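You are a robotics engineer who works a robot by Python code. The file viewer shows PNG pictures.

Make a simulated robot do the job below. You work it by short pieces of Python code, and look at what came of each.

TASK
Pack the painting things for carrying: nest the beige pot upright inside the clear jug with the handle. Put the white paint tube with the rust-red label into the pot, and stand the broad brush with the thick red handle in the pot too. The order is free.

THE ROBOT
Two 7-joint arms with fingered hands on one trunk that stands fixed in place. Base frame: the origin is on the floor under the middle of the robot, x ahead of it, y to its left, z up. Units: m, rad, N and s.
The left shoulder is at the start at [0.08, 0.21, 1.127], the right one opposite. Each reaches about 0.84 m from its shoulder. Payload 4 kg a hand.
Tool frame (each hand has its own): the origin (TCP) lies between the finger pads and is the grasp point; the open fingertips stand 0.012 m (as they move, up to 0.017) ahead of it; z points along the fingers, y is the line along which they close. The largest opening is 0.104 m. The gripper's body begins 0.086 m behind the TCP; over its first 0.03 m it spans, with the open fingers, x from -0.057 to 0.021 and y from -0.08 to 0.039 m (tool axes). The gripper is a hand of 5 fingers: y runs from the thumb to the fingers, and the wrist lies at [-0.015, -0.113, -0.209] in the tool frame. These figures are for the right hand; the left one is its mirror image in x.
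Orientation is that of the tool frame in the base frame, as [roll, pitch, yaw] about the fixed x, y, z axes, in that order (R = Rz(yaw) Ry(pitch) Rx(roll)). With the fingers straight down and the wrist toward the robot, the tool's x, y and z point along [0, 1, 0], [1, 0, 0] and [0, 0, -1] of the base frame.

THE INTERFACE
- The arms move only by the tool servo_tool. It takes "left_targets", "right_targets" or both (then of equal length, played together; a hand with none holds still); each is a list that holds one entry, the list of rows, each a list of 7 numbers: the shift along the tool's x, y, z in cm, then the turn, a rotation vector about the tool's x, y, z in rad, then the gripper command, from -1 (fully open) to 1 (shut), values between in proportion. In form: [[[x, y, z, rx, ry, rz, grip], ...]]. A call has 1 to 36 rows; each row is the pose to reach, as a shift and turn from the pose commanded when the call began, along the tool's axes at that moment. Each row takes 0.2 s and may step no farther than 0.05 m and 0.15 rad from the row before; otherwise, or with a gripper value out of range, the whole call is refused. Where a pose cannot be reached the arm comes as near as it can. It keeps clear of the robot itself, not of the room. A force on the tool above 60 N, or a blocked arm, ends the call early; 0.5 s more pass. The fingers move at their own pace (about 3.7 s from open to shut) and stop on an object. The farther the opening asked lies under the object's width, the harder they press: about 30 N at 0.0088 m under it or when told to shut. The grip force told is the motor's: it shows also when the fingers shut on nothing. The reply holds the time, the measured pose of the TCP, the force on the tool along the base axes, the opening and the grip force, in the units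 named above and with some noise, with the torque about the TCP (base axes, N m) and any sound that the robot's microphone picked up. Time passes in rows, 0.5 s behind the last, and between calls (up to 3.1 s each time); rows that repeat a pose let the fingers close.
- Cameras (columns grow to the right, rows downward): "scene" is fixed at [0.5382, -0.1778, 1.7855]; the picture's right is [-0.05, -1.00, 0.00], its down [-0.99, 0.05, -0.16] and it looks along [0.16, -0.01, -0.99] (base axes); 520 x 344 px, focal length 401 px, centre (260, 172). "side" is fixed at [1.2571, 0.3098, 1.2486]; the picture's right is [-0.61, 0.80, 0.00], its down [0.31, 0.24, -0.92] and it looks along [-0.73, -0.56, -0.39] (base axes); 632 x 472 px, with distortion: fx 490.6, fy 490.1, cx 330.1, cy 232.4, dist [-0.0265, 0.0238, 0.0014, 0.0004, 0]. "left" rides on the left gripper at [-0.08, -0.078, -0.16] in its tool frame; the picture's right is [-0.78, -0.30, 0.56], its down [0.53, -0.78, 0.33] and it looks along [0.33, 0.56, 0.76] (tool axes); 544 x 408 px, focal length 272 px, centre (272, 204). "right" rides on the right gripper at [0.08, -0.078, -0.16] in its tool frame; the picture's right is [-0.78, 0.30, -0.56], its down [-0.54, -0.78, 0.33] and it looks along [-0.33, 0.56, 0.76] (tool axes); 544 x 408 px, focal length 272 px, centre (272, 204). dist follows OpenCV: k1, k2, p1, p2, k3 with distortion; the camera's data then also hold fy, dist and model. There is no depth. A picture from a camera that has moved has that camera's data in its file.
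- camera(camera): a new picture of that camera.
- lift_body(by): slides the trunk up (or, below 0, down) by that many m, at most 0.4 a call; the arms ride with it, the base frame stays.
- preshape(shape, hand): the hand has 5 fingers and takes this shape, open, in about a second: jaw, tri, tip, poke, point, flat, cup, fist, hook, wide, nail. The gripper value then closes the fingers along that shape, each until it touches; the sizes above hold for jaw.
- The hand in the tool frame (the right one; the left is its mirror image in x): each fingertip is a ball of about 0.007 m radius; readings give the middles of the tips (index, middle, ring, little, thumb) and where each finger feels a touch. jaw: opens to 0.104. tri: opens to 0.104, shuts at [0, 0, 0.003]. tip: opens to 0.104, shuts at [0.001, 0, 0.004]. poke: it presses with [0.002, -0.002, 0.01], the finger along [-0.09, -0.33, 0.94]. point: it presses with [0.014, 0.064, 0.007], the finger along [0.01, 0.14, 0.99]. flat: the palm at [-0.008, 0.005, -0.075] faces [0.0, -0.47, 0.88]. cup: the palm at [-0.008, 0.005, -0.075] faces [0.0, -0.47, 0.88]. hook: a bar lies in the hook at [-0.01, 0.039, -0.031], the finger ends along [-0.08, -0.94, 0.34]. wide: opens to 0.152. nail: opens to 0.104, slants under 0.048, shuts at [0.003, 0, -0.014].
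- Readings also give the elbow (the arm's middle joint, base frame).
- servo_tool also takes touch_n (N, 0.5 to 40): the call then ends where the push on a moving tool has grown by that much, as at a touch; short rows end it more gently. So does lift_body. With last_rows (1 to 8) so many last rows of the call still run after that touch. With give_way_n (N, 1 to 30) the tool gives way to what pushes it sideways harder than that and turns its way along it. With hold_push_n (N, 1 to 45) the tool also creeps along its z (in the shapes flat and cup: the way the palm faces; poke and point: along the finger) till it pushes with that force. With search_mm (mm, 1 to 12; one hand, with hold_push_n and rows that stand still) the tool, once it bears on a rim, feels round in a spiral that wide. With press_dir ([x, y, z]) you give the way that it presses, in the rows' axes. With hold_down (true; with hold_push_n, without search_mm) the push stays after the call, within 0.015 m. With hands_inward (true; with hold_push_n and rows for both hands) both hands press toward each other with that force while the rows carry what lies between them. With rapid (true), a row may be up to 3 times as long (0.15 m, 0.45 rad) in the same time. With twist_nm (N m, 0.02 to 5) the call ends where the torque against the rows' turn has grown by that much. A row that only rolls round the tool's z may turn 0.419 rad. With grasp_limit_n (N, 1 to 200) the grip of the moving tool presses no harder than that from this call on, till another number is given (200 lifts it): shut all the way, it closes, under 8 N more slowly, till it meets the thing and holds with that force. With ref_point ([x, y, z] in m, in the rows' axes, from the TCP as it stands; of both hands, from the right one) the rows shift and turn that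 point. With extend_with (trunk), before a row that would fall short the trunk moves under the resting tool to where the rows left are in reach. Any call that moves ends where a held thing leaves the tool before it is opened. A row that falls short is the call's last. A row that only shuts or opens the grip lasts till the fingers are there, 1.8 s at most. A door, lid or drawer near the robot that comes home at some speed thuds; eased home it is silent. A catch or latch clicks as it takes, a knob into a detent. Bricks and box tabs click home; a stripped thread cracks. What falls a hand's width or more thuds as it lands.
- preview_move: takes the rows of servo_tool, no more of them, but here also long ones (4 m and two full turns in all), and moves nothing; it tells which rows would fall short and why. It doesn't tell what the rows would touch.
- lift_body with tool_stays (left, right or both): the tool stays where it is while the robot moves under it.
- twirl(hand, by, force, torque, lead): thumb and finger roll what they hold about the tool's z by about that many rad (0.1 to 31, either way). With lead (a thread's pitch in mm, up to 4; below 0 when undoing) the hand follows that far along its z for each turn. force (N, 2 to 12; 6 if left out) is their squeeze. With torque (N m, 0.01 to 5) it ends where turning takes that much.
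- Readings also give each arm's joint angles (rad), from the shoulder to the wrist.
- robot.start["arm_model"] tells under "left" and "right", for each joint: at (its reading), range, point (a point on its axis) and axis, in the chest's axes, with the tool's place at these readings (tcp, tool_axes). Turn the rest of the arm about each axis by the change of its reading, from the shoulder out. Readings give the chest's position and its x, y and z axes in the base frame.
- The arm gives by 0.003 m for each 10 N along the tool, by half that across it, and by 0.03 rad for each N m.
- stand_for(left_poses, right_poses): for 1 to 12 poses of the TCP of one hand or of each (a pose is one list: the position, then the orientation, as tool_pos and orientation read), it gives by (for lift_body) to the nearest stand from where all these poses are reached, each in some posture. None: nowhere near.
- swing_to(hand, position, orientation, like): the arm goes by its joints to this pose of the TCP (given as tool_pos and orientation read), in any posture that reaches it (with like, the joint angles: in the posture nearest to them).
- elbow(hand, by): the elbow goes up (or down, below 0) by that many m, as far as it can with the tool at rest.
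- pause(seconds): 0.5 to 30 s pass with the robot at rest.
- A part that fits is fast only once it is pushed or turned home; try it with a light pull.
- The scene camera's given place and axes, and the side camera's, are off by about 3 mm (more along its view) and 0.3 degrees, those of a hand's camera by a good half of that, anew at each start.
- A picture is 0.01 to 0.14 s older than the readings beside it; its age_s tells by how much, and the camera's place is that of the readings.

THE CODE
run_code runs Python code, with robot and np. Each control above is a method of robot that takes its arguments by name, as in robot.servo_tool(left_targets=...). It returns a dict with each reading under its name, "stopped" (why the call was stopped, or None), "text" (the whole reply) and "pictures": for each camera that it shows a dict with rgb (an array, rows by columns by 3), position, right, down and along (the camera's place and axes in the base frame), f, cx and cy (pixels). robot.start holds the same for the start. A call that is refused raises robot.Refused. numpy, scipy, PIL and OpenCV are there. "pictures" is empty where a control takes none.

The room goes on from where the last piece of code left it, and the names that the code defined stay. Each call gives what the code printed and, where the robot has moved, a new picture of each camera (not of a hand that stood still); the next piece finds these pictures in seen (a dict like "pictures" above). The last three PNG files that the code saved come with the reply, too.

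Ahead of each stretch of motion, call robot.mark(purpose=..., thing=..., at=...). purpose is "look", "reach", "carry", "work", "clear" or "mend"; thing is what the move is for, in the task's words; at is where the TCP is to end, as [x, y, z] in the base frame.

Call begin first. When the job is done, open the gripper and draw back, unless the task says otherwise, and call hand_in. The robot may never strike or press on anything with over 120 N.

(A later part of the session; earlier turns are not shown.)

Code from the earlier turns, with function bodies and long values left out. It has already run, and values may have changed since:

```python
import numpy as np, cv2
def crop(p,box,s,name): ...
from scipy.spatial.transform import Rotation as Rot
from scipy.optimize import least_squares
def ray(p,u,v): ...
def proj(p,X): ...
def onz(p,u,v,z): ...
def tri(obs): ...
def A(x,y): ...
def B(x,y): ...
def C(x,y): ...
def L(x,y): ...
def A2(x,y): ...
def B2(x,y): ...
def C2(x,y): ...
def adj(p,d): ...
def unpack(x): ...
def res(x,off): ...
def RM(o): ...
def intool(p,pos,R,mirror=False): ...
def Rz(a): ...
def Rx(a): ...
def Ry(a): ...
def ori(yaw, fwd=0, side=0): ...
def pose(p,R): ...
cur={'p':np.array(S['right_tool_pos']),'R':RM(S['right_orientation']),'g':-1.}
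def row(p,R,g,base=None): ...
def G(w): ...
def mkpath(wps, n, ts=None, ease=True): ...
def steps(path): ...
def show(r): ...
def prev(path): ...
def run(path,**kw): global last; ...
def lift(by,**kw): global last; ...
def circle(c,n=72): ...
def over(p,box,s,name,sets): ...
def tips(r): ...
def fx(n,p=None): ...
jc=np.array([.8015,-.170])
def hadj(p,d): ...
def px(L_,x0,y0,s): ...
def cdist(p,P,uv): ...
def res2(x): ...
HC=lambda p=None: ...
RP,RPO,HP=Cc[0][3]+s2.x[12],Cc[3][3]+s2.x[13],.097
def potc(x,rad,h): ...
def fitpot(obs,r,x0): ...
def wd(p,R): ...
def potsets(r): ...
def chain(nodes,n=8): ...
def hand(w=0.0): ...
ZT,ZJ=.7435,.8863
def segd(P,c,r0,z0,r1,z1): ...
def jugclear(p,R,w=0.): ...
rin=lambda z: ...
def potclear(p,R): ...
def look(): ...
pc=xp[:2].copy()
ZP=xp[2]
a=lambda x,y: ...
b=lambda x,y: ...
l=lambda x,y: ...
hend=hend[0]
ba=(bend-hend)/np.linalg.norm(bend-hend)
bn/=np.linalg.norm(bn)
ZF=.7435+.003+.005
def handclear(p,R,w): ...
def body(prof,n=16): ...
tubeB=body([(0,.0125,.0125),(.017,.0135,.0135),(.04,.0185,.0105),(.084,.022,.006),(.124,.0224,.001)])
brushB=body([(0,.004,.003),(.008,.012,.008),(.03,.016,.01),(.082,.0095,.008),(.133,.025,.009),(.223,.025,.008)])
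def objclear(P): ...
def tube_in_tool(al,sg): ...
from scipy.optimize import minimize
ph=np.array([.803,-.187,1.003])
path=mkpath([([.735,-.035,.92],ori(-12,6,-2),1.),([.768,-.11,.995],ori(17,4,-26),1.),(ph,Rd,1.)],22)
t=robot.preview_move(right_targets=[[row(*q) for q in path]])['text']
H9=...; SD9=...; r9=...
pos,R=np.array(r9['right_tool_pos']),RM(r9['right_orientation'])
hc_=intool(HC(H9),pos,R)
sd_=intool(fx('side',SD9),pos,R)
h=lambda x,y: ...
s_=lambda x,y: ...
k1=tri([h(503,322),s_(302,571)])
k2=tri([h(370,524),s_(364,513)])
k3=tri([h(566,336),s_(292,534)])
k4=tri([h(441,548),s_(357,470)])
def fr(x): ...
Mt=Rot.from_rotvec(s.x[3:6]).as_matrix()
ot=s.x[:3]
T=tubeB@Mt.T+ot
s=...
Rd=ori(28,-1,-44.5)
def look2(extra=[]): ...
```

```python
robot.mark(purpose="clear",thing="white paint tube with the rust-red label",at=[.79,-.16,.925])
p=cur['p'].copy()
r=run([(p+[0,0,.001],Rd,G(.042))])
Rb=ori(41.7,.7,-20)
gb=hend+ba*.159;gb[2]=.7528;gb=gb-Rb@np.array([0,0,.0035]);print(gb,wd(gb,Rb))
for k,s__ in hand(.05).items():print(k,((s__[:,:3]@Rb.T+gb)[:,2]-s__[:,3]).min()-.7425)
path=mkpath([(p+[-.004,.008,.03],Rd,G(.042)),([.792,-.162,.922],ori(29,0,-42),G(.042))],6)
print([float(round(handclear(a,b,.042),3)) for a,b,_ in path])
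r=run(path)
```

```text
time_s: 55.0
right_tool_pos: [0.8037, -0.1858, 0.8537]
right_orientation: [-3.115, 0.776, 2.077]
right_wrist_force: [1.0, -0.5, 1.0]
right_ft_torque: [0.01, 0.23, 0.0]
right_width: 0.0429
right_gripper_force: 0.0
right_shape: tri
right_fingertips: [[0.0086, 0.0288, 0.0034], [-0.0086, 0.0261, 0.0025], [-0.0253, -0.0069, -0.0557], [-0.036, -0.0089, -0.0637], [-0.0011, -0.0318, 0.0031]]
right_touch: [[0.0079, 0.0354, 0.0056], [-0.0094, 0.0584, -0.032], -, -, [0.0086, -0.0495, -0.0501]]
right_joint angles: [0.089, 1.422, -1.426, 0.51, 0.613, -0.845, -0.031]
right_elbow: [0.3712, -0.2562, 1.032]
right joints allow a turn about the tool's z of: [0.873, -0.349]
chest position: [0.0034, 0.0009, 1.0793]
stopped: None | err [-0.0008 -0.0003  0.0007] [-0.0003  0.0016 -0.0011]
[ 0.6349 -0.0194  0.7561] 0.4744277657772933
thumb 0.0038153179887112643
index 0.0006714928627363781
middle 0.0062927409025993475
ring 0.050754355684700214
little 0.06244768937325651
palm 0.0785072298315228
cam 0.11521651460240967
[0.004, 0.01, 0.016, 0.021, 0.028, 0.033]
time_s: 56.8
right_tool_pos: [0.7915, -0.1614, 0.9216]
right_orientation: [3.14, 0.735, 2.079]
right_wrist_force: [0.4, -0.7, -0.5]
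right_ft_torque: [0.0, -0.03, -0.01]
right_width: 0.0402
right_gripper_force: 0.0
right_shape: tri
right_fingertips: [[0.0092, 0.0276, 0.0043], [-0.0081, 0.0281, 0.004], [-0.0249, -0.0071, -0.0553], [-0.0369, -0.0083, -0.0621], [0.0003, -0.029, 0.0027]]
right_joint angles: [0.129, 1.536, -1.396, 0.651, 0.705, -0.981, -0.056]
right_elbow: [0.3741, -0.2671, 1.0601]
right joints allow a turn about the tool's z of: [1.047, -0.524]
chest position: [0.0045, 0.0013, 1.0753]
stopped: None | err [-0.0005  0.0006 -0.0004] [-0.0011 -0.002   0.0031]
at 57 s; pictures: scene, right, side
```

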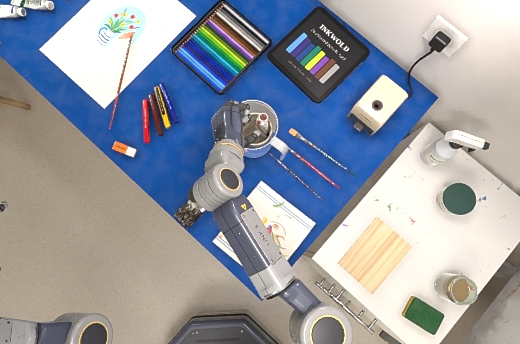

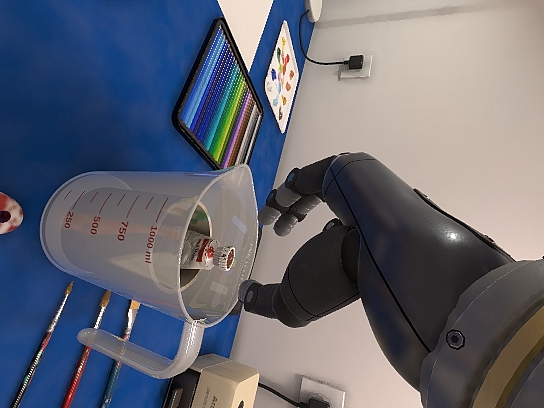

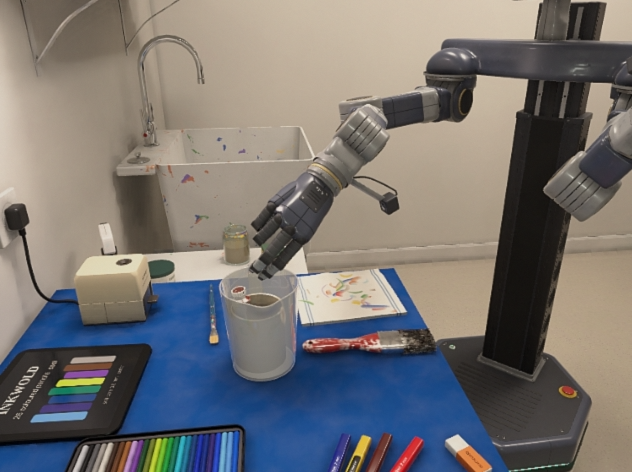

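```python
H10=seen['right']
robot.mark(purpose="reach",thing="broad brush with the thick red handle",at=[float(v) for v in gb])
path=mkpath([([.725,-.10,.918],ori(34,0,-33),G(.06)),([.65,-.033,.85],ori(40,.5,-23),G(.074)),(gb+[0,0,.032],Rb,G(.074))],14)
print(steps(path),[float(round(handclear(a,b,.074),3)) for a,b,_ in path])
t=robot.preview_move(right_targets=[[row(*q) for q in path]])['text'];print(t)
if t.startswith('every row'):
    r=run(path)
    brushW=brushB@np.c_[ba,bn,np.cross(ba,bn)].T+hend+[0,0,.0007]
    H11=robot.camera(camera='right')['pictures']['right'];SC11=robot.camera(camera='scene')['pictures']['scene'];SD11=robot.camera(camera='side')['pictures']['side']
    over(HC(H11),(100,130,340,350),5,'a.png',[brushW[::4],tips(last)])
    sets=[circle([*jc,.8863,.0587]),circle([*pc,ZP,RP])]
    over(fx('scene',SC11),(215,90,300,170),12,'b.png',sets)
    over(fx('side',SD11),(195,250,455,390),4,'c.png',sets+[tips(last)])
```

```text
(np.float64(0.03237007725920213), 0.054350630528691726) [0.023, 0.02, 0.019, 0.026, 0.037, 0.052, 0.074, 0.099, 0.11, 0.116, 0.122, 0.128, 0.131, 0.132]
every row is in reach
right fingertips at the last pose, as now bent (base frame): [[0.651, 0.005, 0.781], [0.662, -0.007, 0.787], [0.632, -0.028, 0.847], [0.637, -0.035, 0.858], [0.614, -0.039, 0.784]]
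time_s: 60.6
right_tool_pos: [0.6357, -0.0193, 0.7877]
right_orientation: [3.13, 0.35, 2.292]
right_wrist_force: [-0.2, 0.5, 0.0]
right_ft_torque: [-0.01, -0.03, 0.04]
right_width: 0.0749
right_gripper_force: 0.0
right_shape: tri
right_fingertips: [[0.0094, 0.0435, 0.004], [-0.0089, 0.043, 0.0038], [-0.0249, -0.0071, -0.0553], [-0.0369, -0.0083, -0.0621], [-0.0004, -0.0436, 0.0032]]
right_joint angles: [0.276, 1.216, -1.396, 1.248, 0.707, -1.035, 0.211]
right_elbow: [0.3454, -0.3059, 0.9707]
right joints allow a turn about the tool's z of: [2.094, -1.396]
chest position: [0.0043, 0.0015, 1.0757]
stopped: None | err [ 0.0008  0.0001 -0.0004] [-0.0016  0.0004 -0.0026]
at 61 s; pictures: scene, right, side, a.png, b.png, c.png
```

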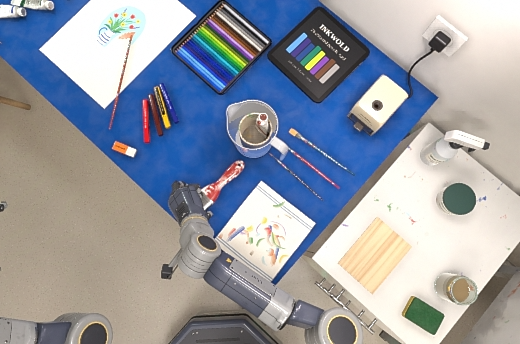

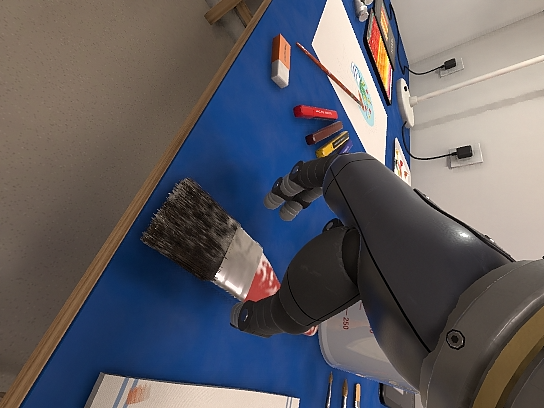

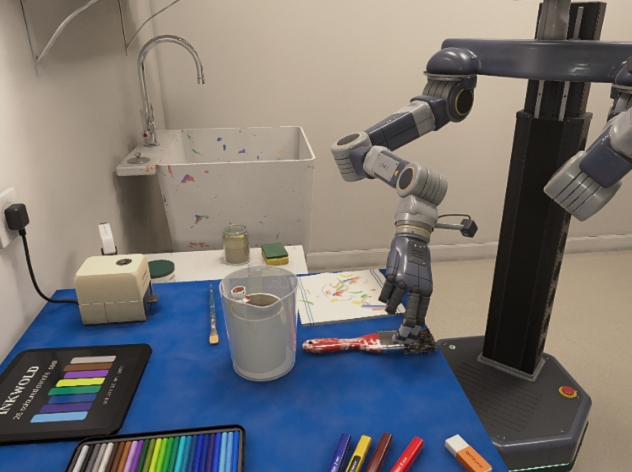

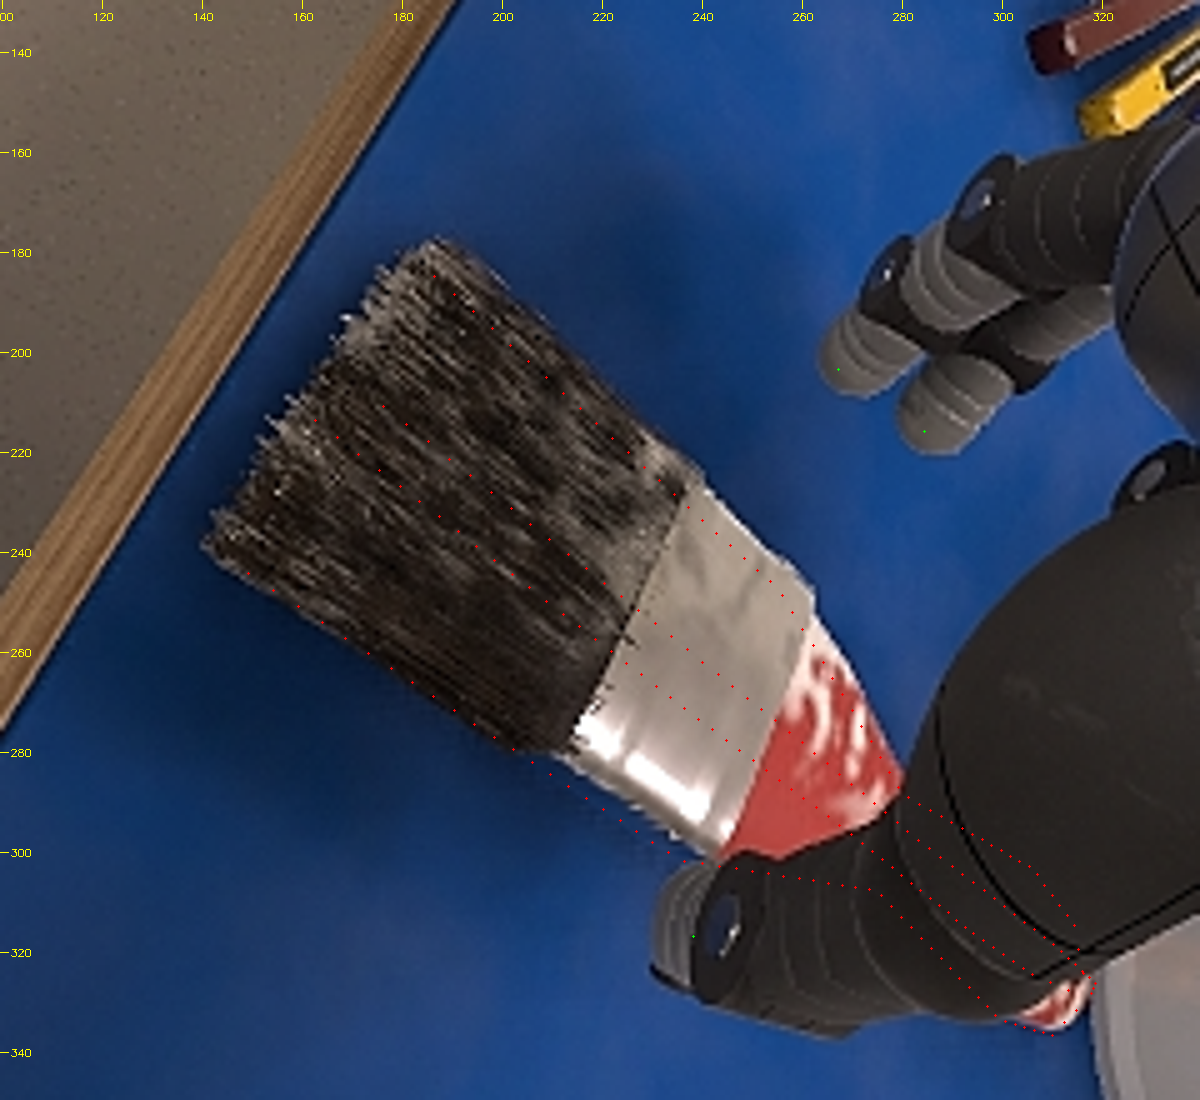

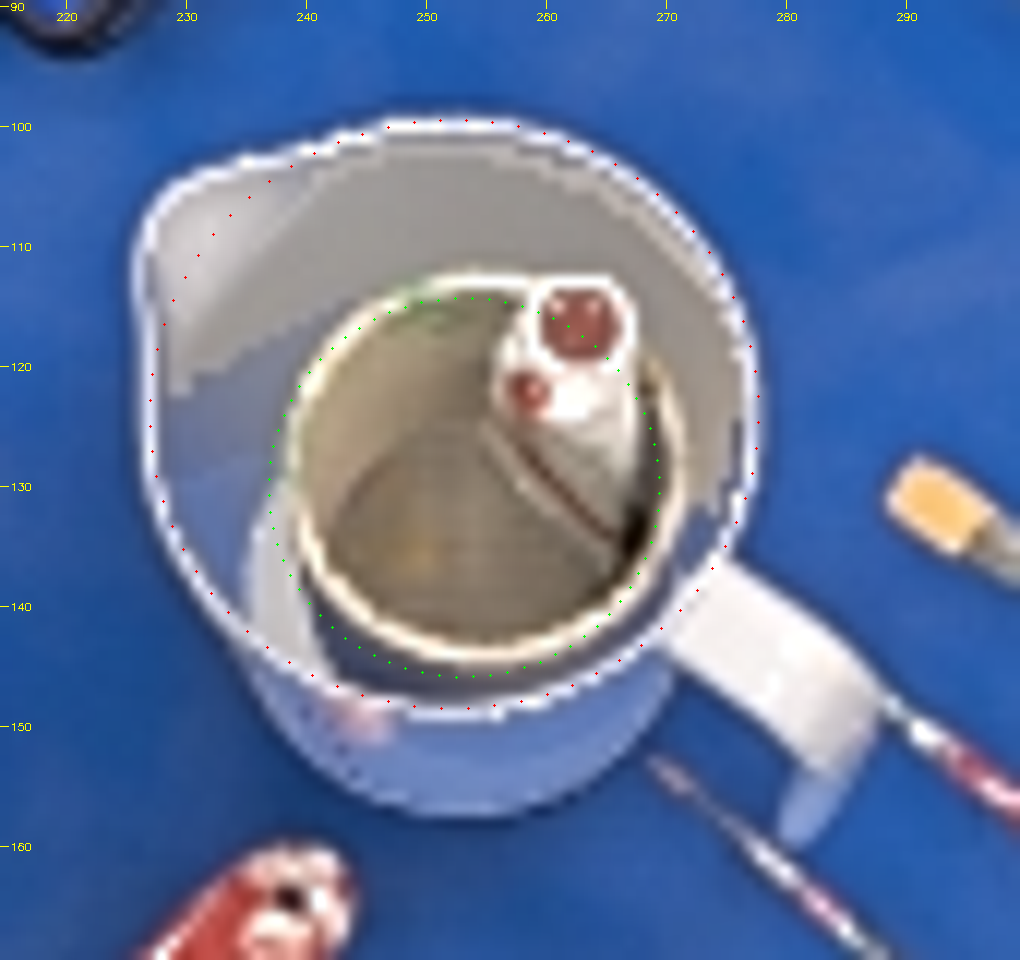

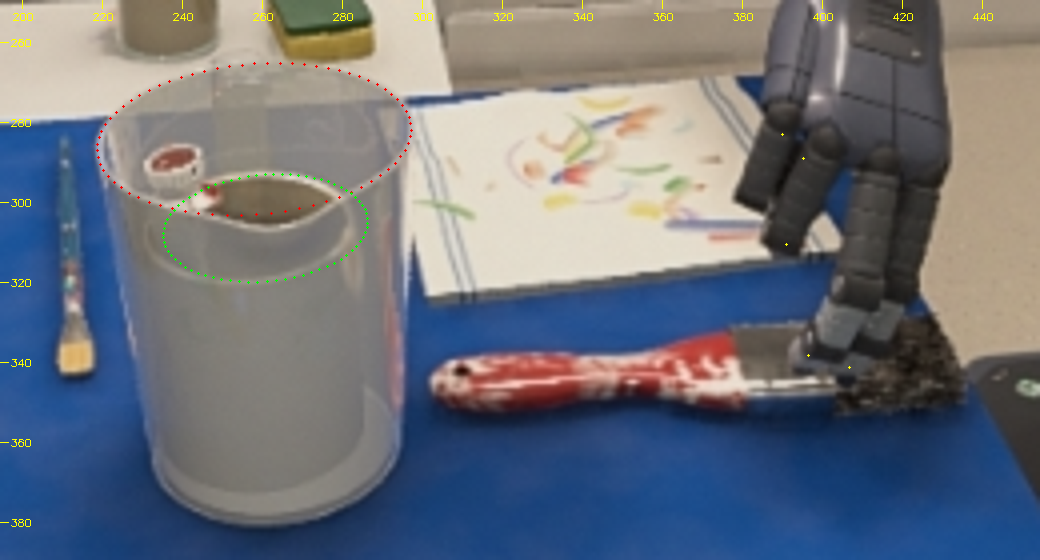

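```python
pc=np.array([.802,-.175])
gb=gb-ba*.003+Rb[:,1]*.0005
r=run(mkpath([(gb,Rb,G(.07))],6),touch_n=4)
p=cur['p'].copy()
if r['stopped']:p=p+[0,0,.001]
r=run([(p,Rb,1.),(p,Rb,1.)],grasp_limit_n=16)
r12=r;H12=robot.camera(camera='right')['pictures']['right']
over(HC(H12),(100,130,340,350),4,'a.png',[brushW[::4],tips(last)])
if r['right_gripper_force']>10 and r['right_width']>.036:
    robot.mark(purpose="carry",thing="broad brush with the thick red handle",at=[.79,-.14,.91])
    r=run(mkpath([(p+ba*.012+[0,0,.035],ori(41,.7,-19),1.)],5))
```

```text
time_s: 62.5
right_tool_pos: [0.6373, -0.0214, 0.7561]
right_orientation: [3.13, 0.35, 2.292]
right_wrist_force: [0.2, -0.3, 0.2]
right_ft_torque: [-0.03, -0.03, 0.01]
right_width: 0.0717
right_gripper_force: 0.0
right_shape: tri
right_fingertips: [[0.0094, 0.0423, 0.0045], [-0.0089, 0.0423, 0.0041], [-0.0249, -0.0071, -0.0553], [-0.0359, -0.0078, -0.0622], [-0.0004, -0.0436, 0.0032]]
right_joint angles: [0.272, 1.169, -1.435, 1.201, 0.67, -0.963, 0.223]
right_elbow: [0.3431, -0.3024, 0.956]
right joints allow a turn about the tool's z of: [1.92, -1.222]
chest position: [0.0046, -0.0003, 1.0775]
stopped: None | err [-0.     -0.0001  0.    ] [-0.0016  0.0004 -0.0026]
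time_s: 64.6
right_tool_pos: [0.6372, -0.0214, 0.7563]
right_orientation: [3.13, 0.35, 2.292]
right_wrist_force: [-0.1, -0.3, 0.0]
right_mean force: [0.04, -0.16, 0.01]
right_ft_torque: [0.01, 0.0, -0.01]
right_width: 0.0435
right_gripper_force: 15.9
right_shape: tri
right_fingertips: [[0.0091, 0.0281, 0.0036], [-0.0089, 0.0267, 0.0041], [-0.0253, -0.0068, -0.062], [-0.036, -0.0071, -0.0684], [0.0, -0.0319, 0.0031]]
right_touch: [[0.009, 0.023, 0.0035], [-0.0075, 0.0241, 0.0058], -, -, [0.0004, -0.0272, 0.0028]]
right_joint angles: [0.272, 1.169, -1.435, 1.201, 0.67, -0.963, 0.223]
right_elbow: [0.3431, -0.3024, 0.956]
right joints allow a turn about the tool's z of: [1.92, -1.222]
chest position: [0.0045, -0.0003, 1.0775]
stopped: None | err [-0.0001 -0.0001  0.0002] [-0.0016  0.0004 -0.0026]
time_s: 66.0
right_tool_pos: [0.6292, -0.0117, 0.7918]
right_orientation: [3.132, 0.334, 2.286]
right_wrist_force: [0.0, 1.1, -0.9]
right_ft_torque: [0.02, 0.01, -0.02]
right_width: 0.0423
right_gripper_force: 15.9
right_shape: tri
right_fingertips: [[0.0091, 0.0281, 0.0036], [-0.009, 0.0259, 0.0038], [-0.0254, -0.005, -0.0648], [-0.0377, -0.0058, -0.0697], [0.0, -0.0319, 0.0031]]
right_touch: [[0.009, 0.0241, 0.0043], [-0.0088, 0.0226, 0.0102], -, -, [0.0002, -0.0272, 0.0025]]
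right_joint angles: [0.264, 1.216, -1.389, 1.262, 0.703, -1.058, 0.239]
right_elbow: [0.3436, -0.3005, 0.97]
right joints allow a turn about the tool's z of: [2.094, -1.396]
chest position: [0.0046, -0.0003, 1.0775]
stopped: None | err [-0.0001  0.0006  0.0007] [-0.0039  0.0008  0.0027]
at 66 s; pictures: scene, right, side, a.png
```

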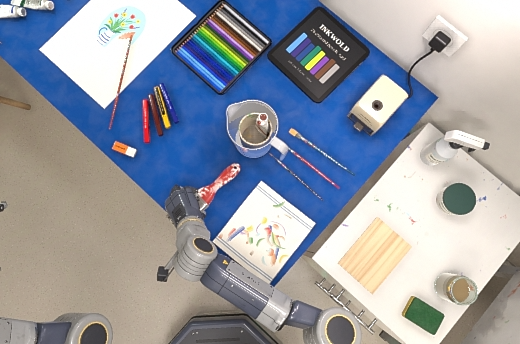

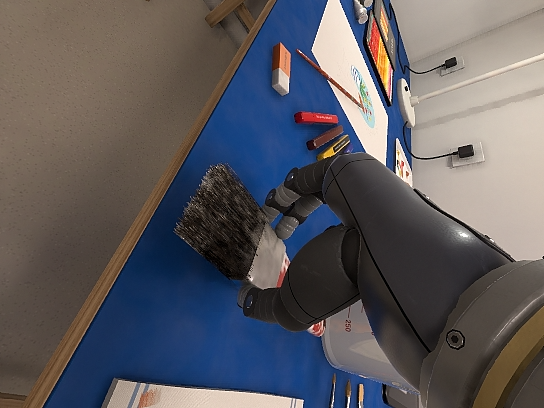

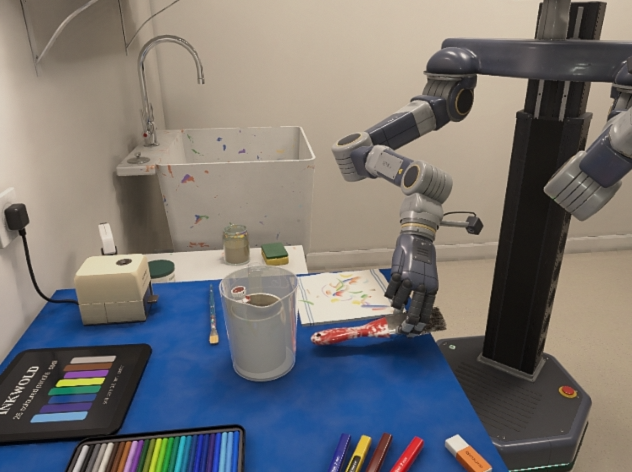

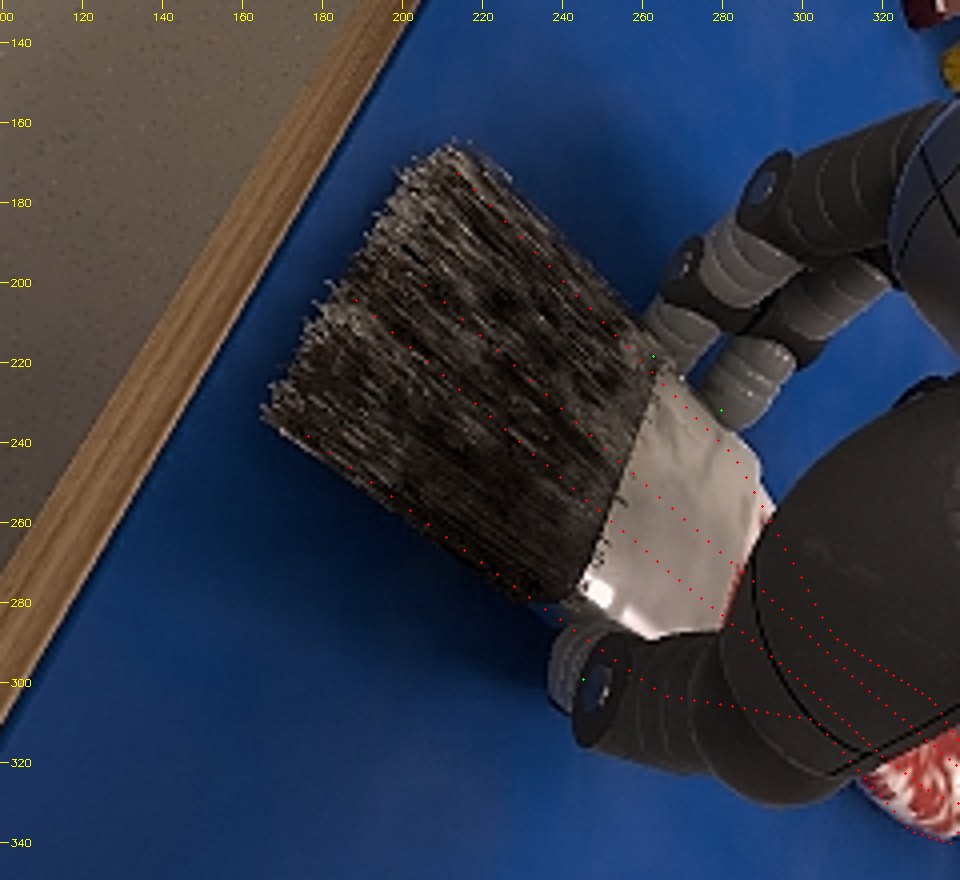

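```python
def brush_in_tool(al,sg=.156):
    a_=np.array([np.cos(np.radians(al)),0,-np.sin(np.radians(al))]);M=np.c_[a_,[0,1,0],np.cross(a_,[0,1,0])]
    return (brushB-[sg,0,0])@M.T+[0,-.001,.005]
Re=ori(-14,5,49);ph=np.array([.786,-.146,1.068])
path=mkpath([([.63,-.02,.93],ori(25,3,8),1.),([.70,-.085,1.055],ori(3,5,37),1.),(ph,Re,1.)],22)
print(steps(path),max(wd(a,b) for a,b,_ in path))
for al in(28,35,50):
    Tb=brush_in_tool(al);print(al,min(segd(Tb@b.T+a,jc,.0492,ZT,.0588,ZJ).min() for a,b,_ in path),min((Tb@b.T+a)[:,2].min() for a,b,_ in path[2:]))
t=robot.preview_move(right_targets=[[row(*q) for q in path]])['text'];print(t)
if t.startswith('every row'):
    r=run(path)
    H13=robot.camera(camera='right')['pictures']['right'];SD13=robot.camera(camera='side')['pictures']['side'];SC13=robot.camera(camera='scene')['pictures']['scene'];r13=r
    W=brush_in_tool(32)@RM(r['right_orientation']).T+r['right_tool_pos']
    over(HC(H13),(150,130,420,408),4,'a.png',[W[::8]]);over(fx('side',SD13),(195,110,345,320),5,'b.png',[W[::8]]);over(fx('scene',SC13),(200,60,300,160),9,'c.png',[W[::8]])
```

```text
(np.float64(0.02903574622831684), 0.1035040185442625) 0.5600224524549201
28 0.025859927365291694 0.7728551286032858
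35 0.021649371936900343 0.7560108775068669
50 0.022802420950599856 0.7225631821107203
every row is in reach
right fingertips at the last pose, as now bent (base frame): [[0.815, -0.143, 1.074], [0.811, -0.155, 1.06], [0.763, -0.207, 1.091], [0.76, -0.218, 1.085], [0.756, -0.136, 1.063]]
time_s: 71.5
right_tool_pos: [0.7862, -0.1446, 1.0679]
right_orientation: [3.01, -0.845, 1.427]
right_wrist_force: [0.4, -0.2, -0.5]
right_ft_torque: [0.01, 0.0, -0.02]
right_width: 0.0425
right_gripper_force: 16.0
right_shape: tri
right_fingertips: [[0.0091, 0.0281, 0.0036], [-0.0079, 0.0254, 0.0032], [-0.0256, -0.0044, -0.0644], [-0.0377, -0.0058, -0.0697], [0.0, -0.0319, 0.0031]]
right_touch: [[0.0091, 0.024, 0.0039], [-0.0065, 0.0229, 0.0106], -, -, [0.0003, -0.0267, 0.0022]]
right_joint angles: [0.339, 1.524, -0.719, 0.648, 1.22, -0.993, 0.586]
right_elbow: [0.3586, -0.3223, 1.0522]
right joints allow a turn about the tool's z of: [0.698, -0.698]
chest position: [0.005, -0.0008, 1.0779]
stopped: None | err [ 0.0002  0.0014 -0.0001] [-0.0057  0.0015  0.0014]
at 72 s; pictures: scene, right, side, a.png, b.png, c.png
```

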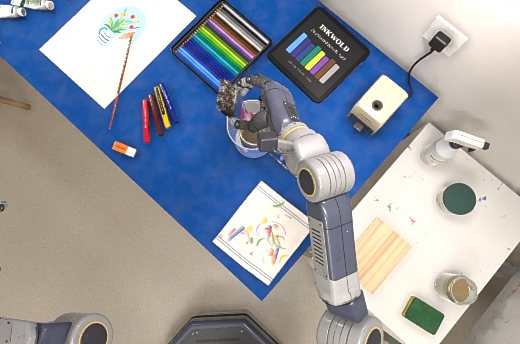

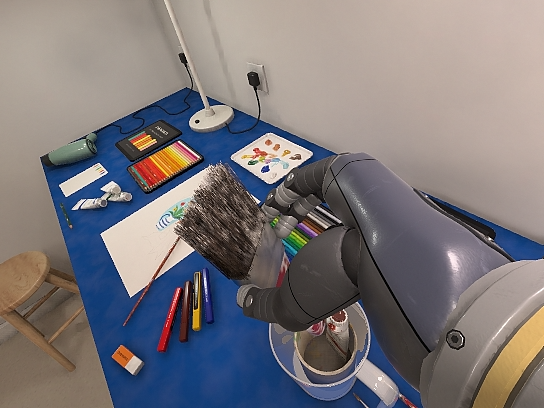

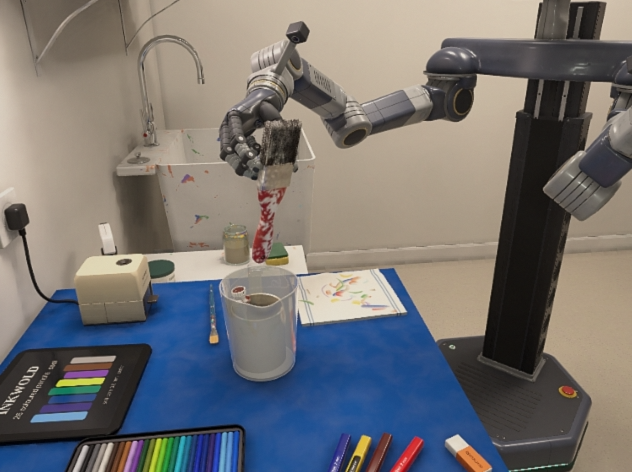

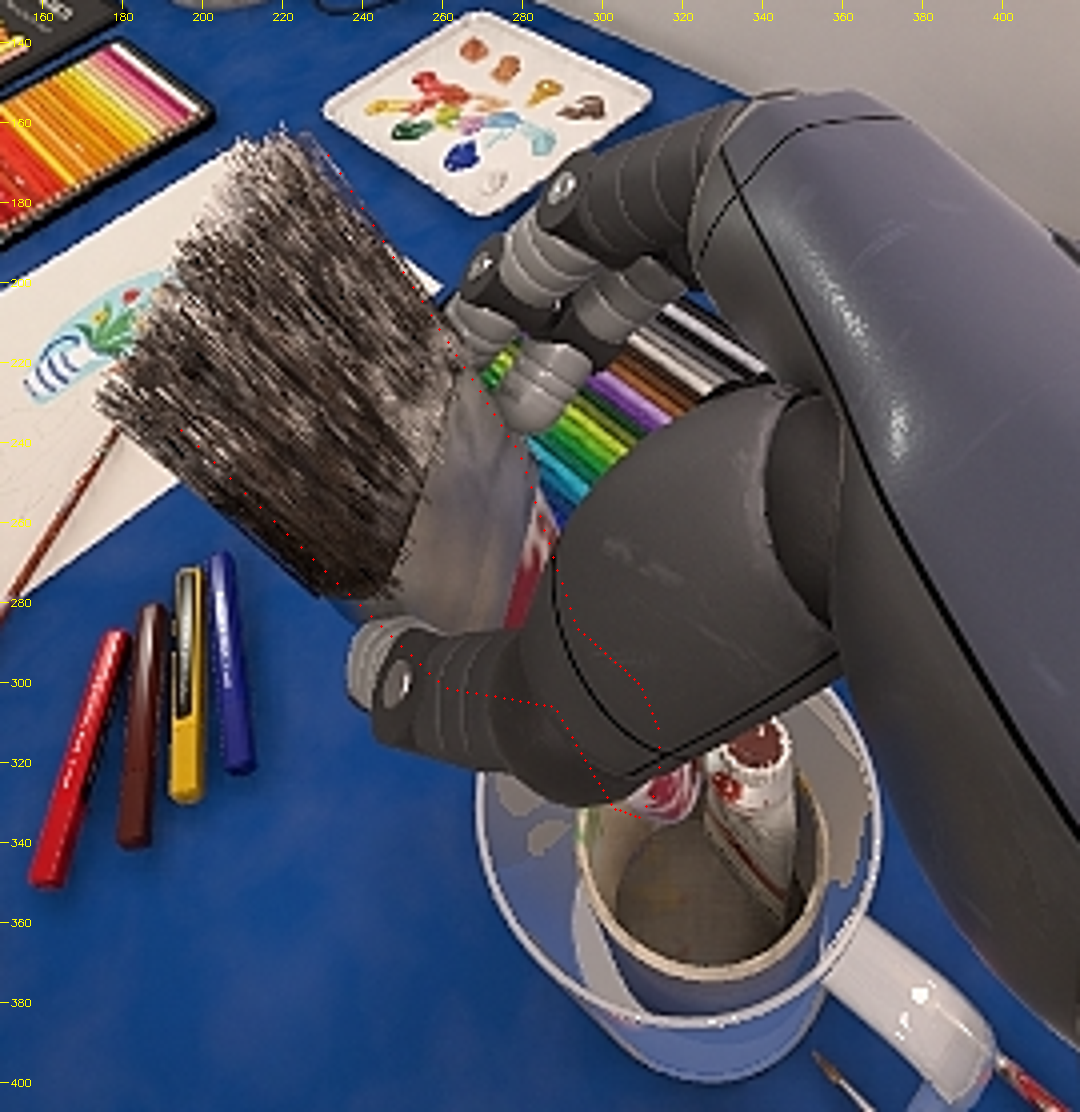

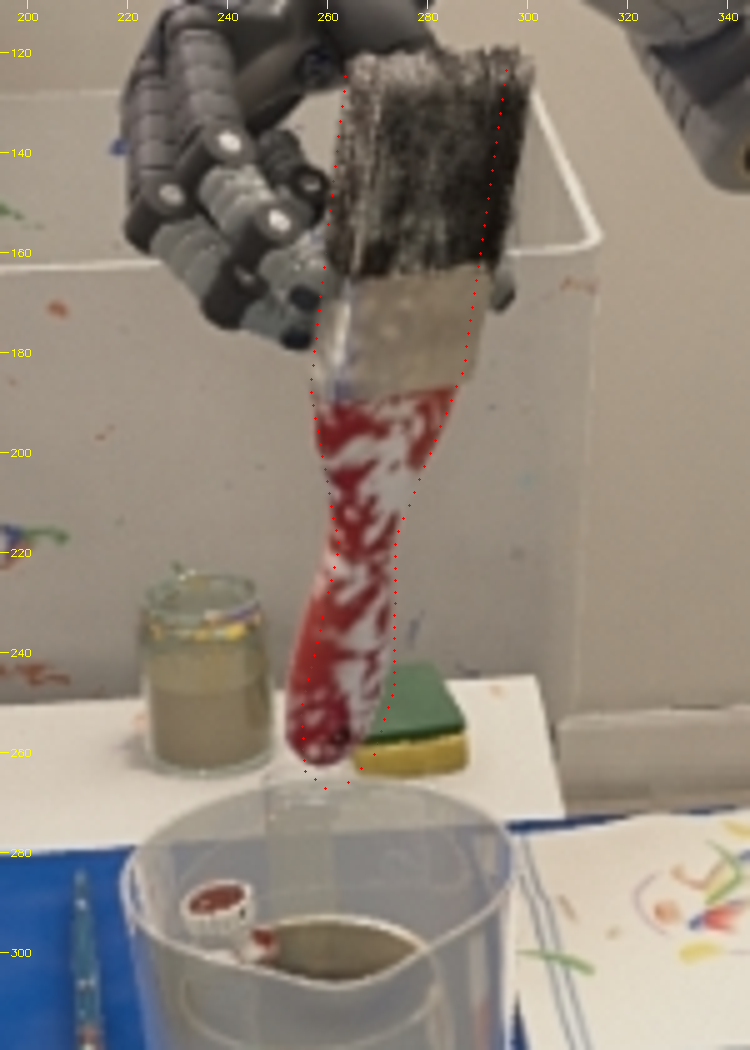

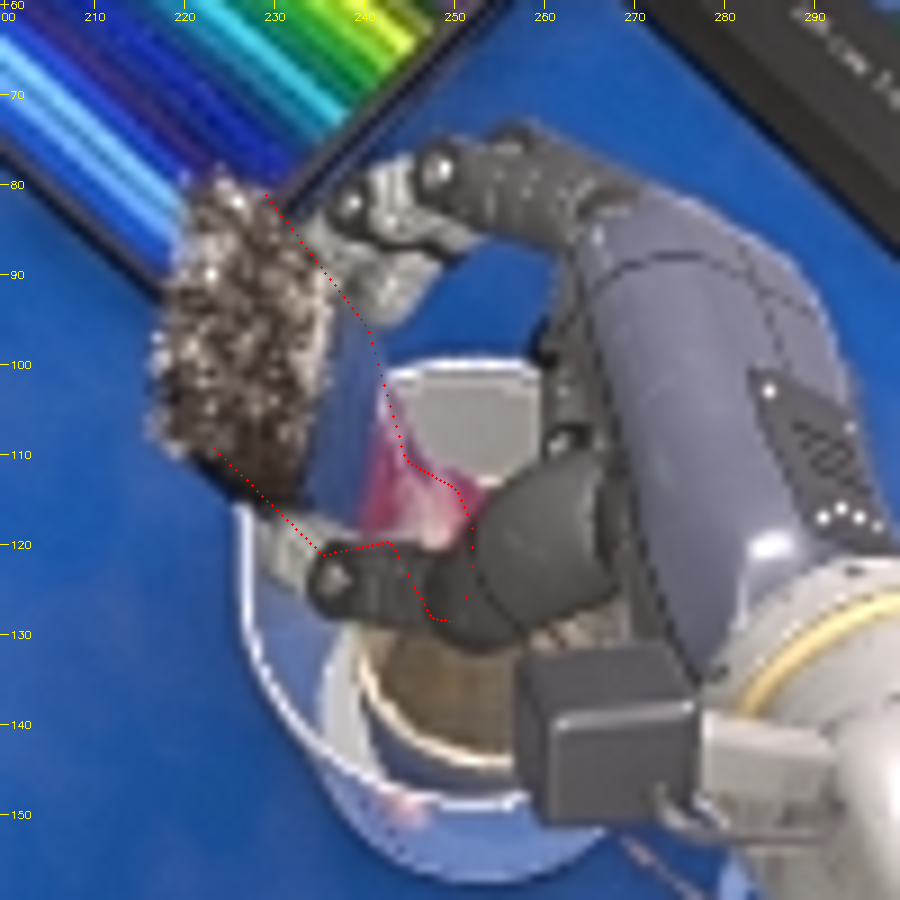

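```python
pos,R=np.array(r13['right_tool_pos']),RM(r13['right_orientation'])
h=lambda x,y:(HC(H13),*px([(x,y)],150,130,4)[0]);s_=lambda x,y:(fx('side',SD13),*px([(x,y)],195,110,5)[0])
tipc,e=tri([h(663,797),s_(320,738)]);print('ball of handle end',tipc,e,R.T@(tipc-pos))
tc,e=tri([h(755,742),s_(217,899),(fx('scene',SC11),*px([(580,325)],215,90,12)[0])]);print('cap top',tc,e)
b1=tri([h(713,827),(fx('scene',SC11),*px([(510,430)],215,90,12)[0])]);print(b1)
e1,e2=onz(*h(713,827),.785),onz(*h(785,902),.785);print(e1,e2,(e1+e2)/2-np.r_[pc,0])
g0=np.array([0,-.0015,.0055]);a_=g0-R.T@(tipc-pos);print(np.linalg.norm(a_));a_/=np.linalg.norm(a_);print(a_,np.degrees(np.arcsin(-a_[2])))
y_=np.array([0,1.,0])-a_*a_[1];y_/=np.linalg.norm(y_);Mb=np.c_[a_,y_,np.cross(a_,y_)];Tb=(brushB-[.156,0,0])@Mb.T+g0
ax=((e1+e2)/2+[.003,-.003,0])-tc;ax/=np.linalg.norm(ax);w_=e1-e2;w_-=ax*(w_@ax);w_/=np.linalg.norm(w_);tubeIn=tubeB@np.c_[ax,w_,np.cross(ax,w_)].T+tc
from scipy.spatial import cKDTree
kt=cKDTree(tubeIn)
for yaw,fw,si,dx,dy in[(-10,4,51,-.005,.007),(-8,4,52,-.005,.008),(-8,5,52,-.004,.008),(-8,3,52,-.006,.009)]:
    Rr=ori(yaw,fw,si);p=np.r_[pc+[dx,dy],ZF]-Rr@(g0-.156*a_);P=Tb@Rr.T+p
    print(p,'lean',Rr@a_,'obj',objclear(P).round(4),'tube',kt.query(P)[0].min().round(4),'hand',handclear(p,Rr,.045).round(4),handclear(p,Rr,.066).round(4),wd(p,Rr).round(3))
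    print([(float(objclear(P+[0,0,z]).round(3)),float(kt.query(P+[0,0,z])[0].min().round(3))) for z in(.02,.04,.06,.08,.1,.12)])
```

```text
ball of handle end [ 0.7882 -0.1741  0.9228] [array([ 2.9, -2.9]), array([2.8, 0.4])] [-0.1277 -0.0036  0.0749]
cap top [ 0.8201 -0.1963  0.8746] [array([-0.8, -0.9]), array([-0.1,  0.1]), array([0.4, 0.4])]
(array([ 0.8477, -0.1804,  0.7086]), [array([ 0.5, -0.4]), array([-0.3,  0.3])])
[ 0.8223 -0.1809  0.785 ] [ 0.7974 -0.2047  0.785 ] [ 0.0079 -0.0178  0.785 ]
0.14531445942936985
[ 0.8785  0.0146 -0.4775] 28.519525423891043
[ 0.7941 -0.143   0.9082] lean [-0.0216  0.1884  0.9818] obj 0.001 tube 0.0179 hand 0.0122 0.0093 0.574
[(0.006, 0.017), (0.008, 0.016), (0.01, 0.016), (0.014, 0.015), (0.021, 0.014), (0.036, 0.017)]
[ 0.7928 -0.1449  0.9086] lean [-0.0308  0.1706  0.9849] obj 0.0014 tube 0.0187 hand 0.0129 0.0097 0.579
[(0.006, 0.018), (0.008, 0.017), (0.009, 0.016), (0.014, 0.015), (0.021, 0.015), (0.036, 0.017)]
[ 0.7911 -0.1445  0.9085] lean [-0.0478  0.173   0.9838] obj 0.0009 tube 0.0184 hand 0.0116 0.0089 0.576
[(0.006, 0.018), (0.008, 0.017), (0.01, 0.016), (0.014, 0.015), (0.021, 0.014), (0.036, 0.017)]
[ 0.7946 -0.1442  0.9087] lean [-0.0138  0.1682  0.9857] obj 0.0011 tube 0.0198 hand 0.0139 0.0106 0.582
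[(0.006, 0.019), (0.007, 0.018), (0.008, 0.017), (0.013, 0.016), (0.02, 0.016), (0.035, 0.019)]
at 72 s; pictures: none, as the robot has not moved
```

```python
Rr=ori(-8,5,52)
r=run(mkpath([([.789,-.1435,1.0],ori(-10,5,51.5),1.),([.7908,-.145,.924],Rr,1.)],11))
r=run(mkpath([([.7912,-.1452,.902],Rr,1.)],8,ease=False),touch_n=2.5)
def look3():
    sets=[circle([*jc,.8863,.0587]),circle([*jc,.7435,.0497]),circle([*pc,ZP,RP])]
    over(HC(robot.camera(camera='right')['pictures']['right']),(160,140,400,400),4,'a.png',sets)
    over(fx('side',robot.camera(camera='side')['pictures']['side']),(185,195,335,390),5,'b.png',sets)
look3()
```

```text
time_s: 74.1
right_tool_pos: [0.7904, -0.1458, 0.9244]
right_orientation: [3.003, -0.899, 1.544]
right_wrist_force: [0.3, 1.0, -1.7]
right_ft_torque: [0.01, 0.0, 0.01]
right_width: 0.0424
right_gripper_force: 15.7
right_shape: tri
right_fingertips: [[0.0091, 0.0281, 0.0036], [-0.0084, 0.026, 0.0037], [-0.0256, -0.0044, -0.0644], [-0.0377, -0.0058, -0.0697], [0.0008, -0.0322, 0.0032]]
right_touch: [[0.0087, 0.0249, 0.0037], [-0.0049, 0.0229, 0.0103], -, -, [0.0006, -0.0264, 0.003]]
right_joint angles: [0.309, 1.281, -0.621, 0.52, 1.395, -0.866, 0.152]
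right_elbow: [0.3478, -0.307, 0.9726]
right joints allow a turn about the tool's z of: [0.873, -0.349]
chest position: [0.0033, -0.0003, 1.0766]
stopped: None | err [-0.0004 -0.0008  0.0004] [-0.0037  0.0017  0.0037]
time_s: 76.2
right_tool_pos: [0.7911, -0.1449, 0.9029]
right_orientation: [3.003, -0.901, 1.542]
right_wrist_force: [0.2, 0.4, -0.4]
right_ft_torque: [-0.07, 0.01, 0.02]
right_width: 0.0418
right_gripper_force: 16.0
right_shape: tri
right_fingertips: [[0.0091, 0.0281, 0.0036], [-0.0084, 0.026, 0.0037], [-0.0256, -0.0044, -0.0644], [-0.0377, -0.0058, -0.0697], [0.0016, -0.0319, 0.0026]]
right_touch: [[0.0089, 0.0242, 0.0034], [-0.0054, 0.0234, 0.0097], -, -, [-0.0001, -0.027, 0.0036]]
right_joint angles: [0.297, 1.255, -0.602, 0.487, 1.405, -0.843, 0.093]
right_elbow: [0.3433, -0.303, 0.9663]
right joints allow a turn about the tool's z of: [0.873, -0.349]
chest position: [0.0032, -0.0004, 1.0766]
stopped: None | err [-0.0001  0.0003  0.0009] [-0.0017  0.0016  0.0017]
at 76 s; pictures: scene, right, side, a.png, b.png
```

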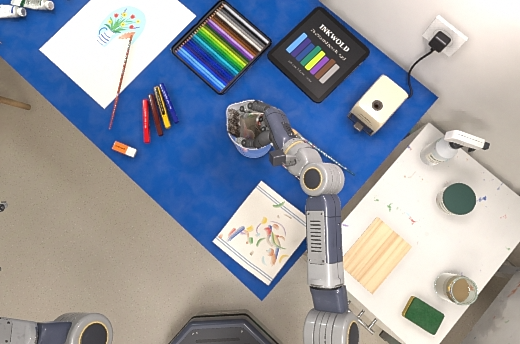

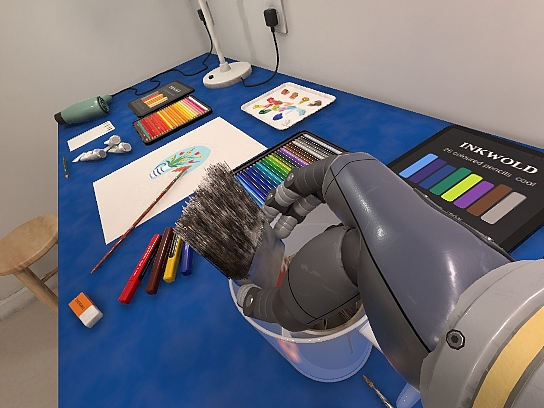

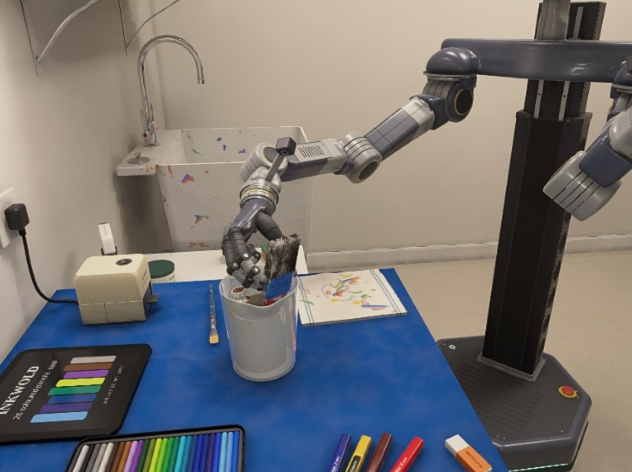

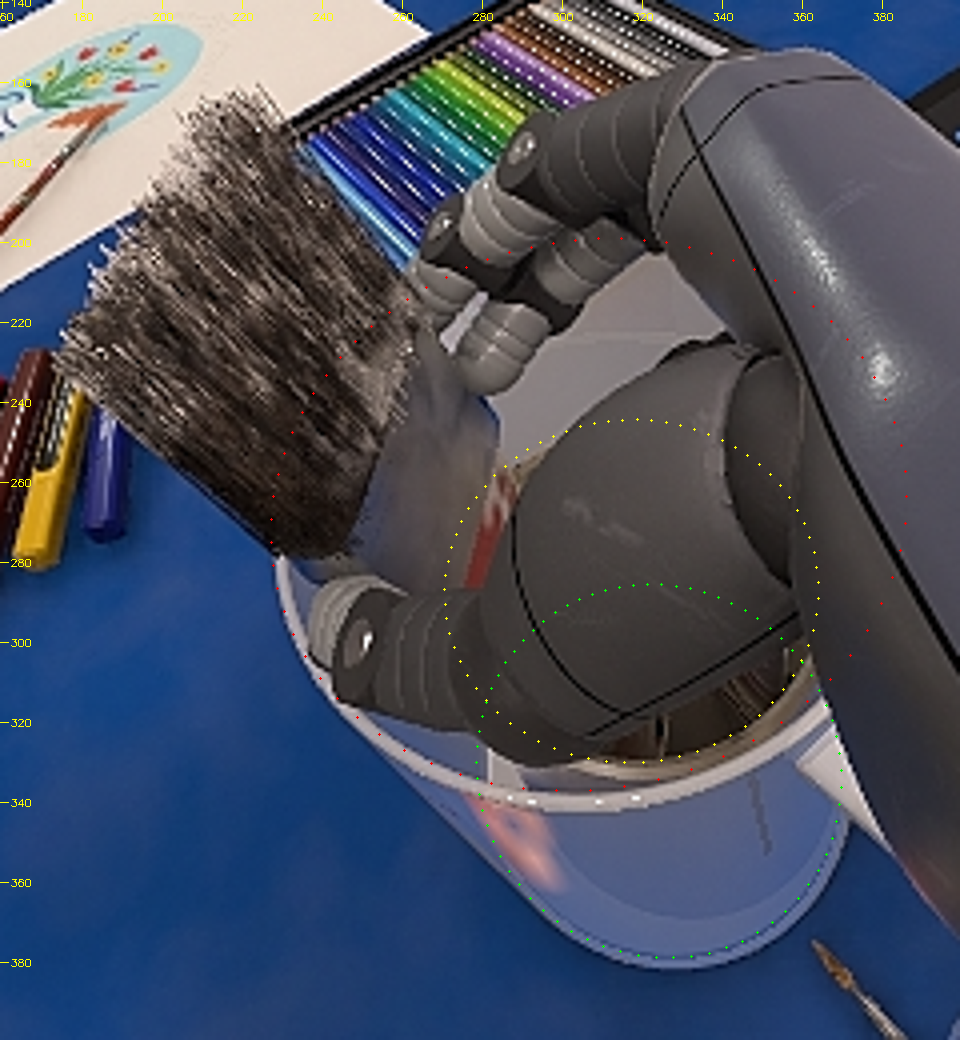

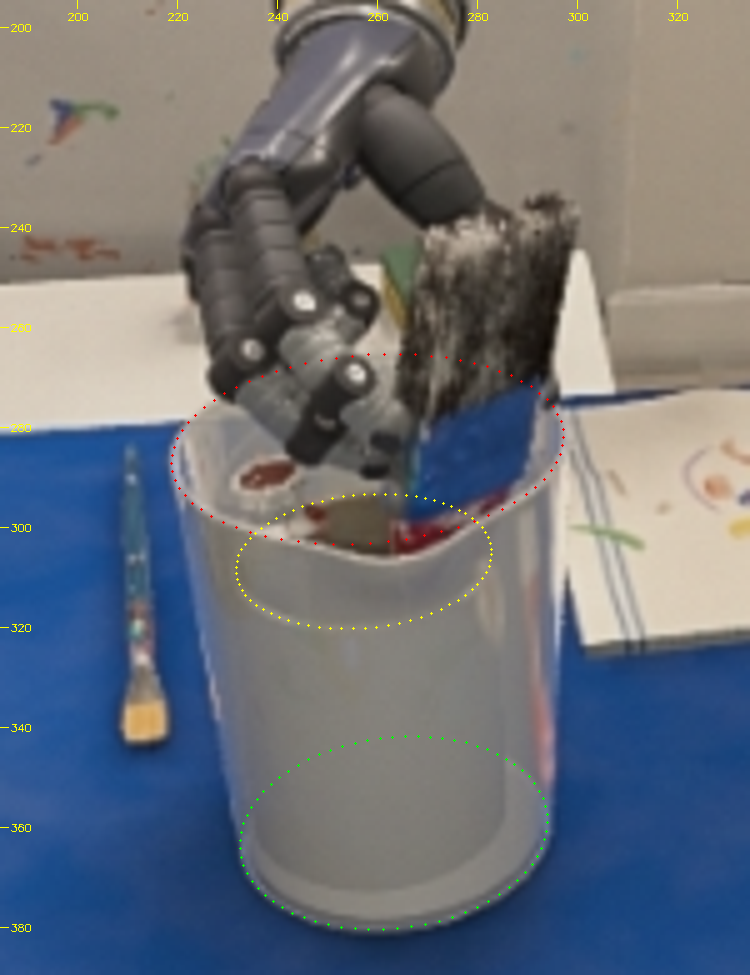

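```python
end=np.array([.665,-.30,1.03])
robot.mark(purpose="clear",thing="broad brush with the thick red handle",at=[float(v) for v in end])
p=cur['p'].copy()
r=run([(p+[0,0,.001],Rr,G(.066))])
path=mkpath([(p-Rr[:,2]*.045+[0,0,.008],Rr,G(.066)),(end,ori(-5,5,30),G(.066))],12)
print(steps(path),[float(round(handclear(a,b,.066),3)) for a,b,_ in path],max(wd(a,b) for a,b,_ in path))
r=run(path)
SCf=robot.camera(camera='scene')['pictures']['scene'];SDf=robot.camera(camera='side')['pictures']['side'];Hf=robot.camera(camera='right')['pictures']['right']
sets=[circle([*jc,.8863,.0587]),circle([*jc,.7435,.0497]),circle([*pc,ZP,RP])]
over(fx('scene',SCf),(210,90,300,170),11,'a.png',sets)
over(fx('side',SDf),(195,215,335,390),6,'b.png',sets)
u_,v_=proj(Hf,np.r_[jc,.85])[0].astype(int);over(HC(Hf),(max(0,u_-110),max(0,v_-120),u_+110,min(408,v_+110)),4,'c.png',sets)
```

```text
time_s: 76.9
right_tool_pos: [0.7915, -0.1441, 0.9029]
right_orientation: [3.005, -0.899, 1.54]
right_wrist_force: [-0.3, -0.3, 0.0]
right_ft_torque: [-0.01, -0.01, 0.02]
right_width: 0.047
right_gripper_force: 0.1
right_shape: tri
right_fingertips: [[0.01, 0.0303, 0.0036], [-0.0082, 0.0285, 0.0044], [-0.0256, -0.0044, -0.0644], [-0.0377, -0.0058, -0.0697], [-0.0001, -0.034, 0.0027]]
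right_joint angles: [0.297, 1.253, -0.604, 0.492, 1.403, -0.843, 0.099]
right_elbow: [0.3433, -0.303, 0.9663]
right joints allow a turn about the tool's z of: [0.873, -0.349]
chest position: [0.0031, -0.0003, 1.0766]
stopped: None | err [ 0.0003  0.0011 -0.0001] [-0.0036  0.0029  0.0013]
(np.float64(0.029546984515082503), 0.06947360197573534) [0.008, 0.016, 0.025, 0.038, 0.052, 0.066, 0.08, 0.099, 0.12, 0.141, 0.158, 0.17] 0.5765033976172321
time_s: 80.3
right_tool_pos: [0.6636, -0.3008, 1.0312]
right_orientation: [3.036, -0.52, 1.537]
right_wrist_force: [-0.7, -0.6, -1.2]
right_ft_torque: [0.03, 0.01, 0.01]
right_width: 0.0668
right_gripper_force: 0.0
right_shape: tri
right_fingertips: [[0.0089, 0.0394, 0.0031], [-0.0081, 0.0402, 0.0043], [-0.025, -0.0072, -0.0563], [-0.0371, -0.0079, -0.0627], [-0.0003, -0.0413, 0.0031]]
right_joint angles: [0.771, 1.412, -0.728, 1.063, 1.269, -1.351, 0.328]
right_elbow: [0.2812, -0.4236, 1.0148]
right joints allow a turn about the tool's z of: [1.571, -1.047]
chest position: [0.0028, -0.0008, 1.0765]
stopped: None | err [-0.0014 -0.0008  0.0012] [-0.0016 -0.0042  0.0007]
at 80 s; pictures: scene, right, side, a.png, b.png, c.png
```

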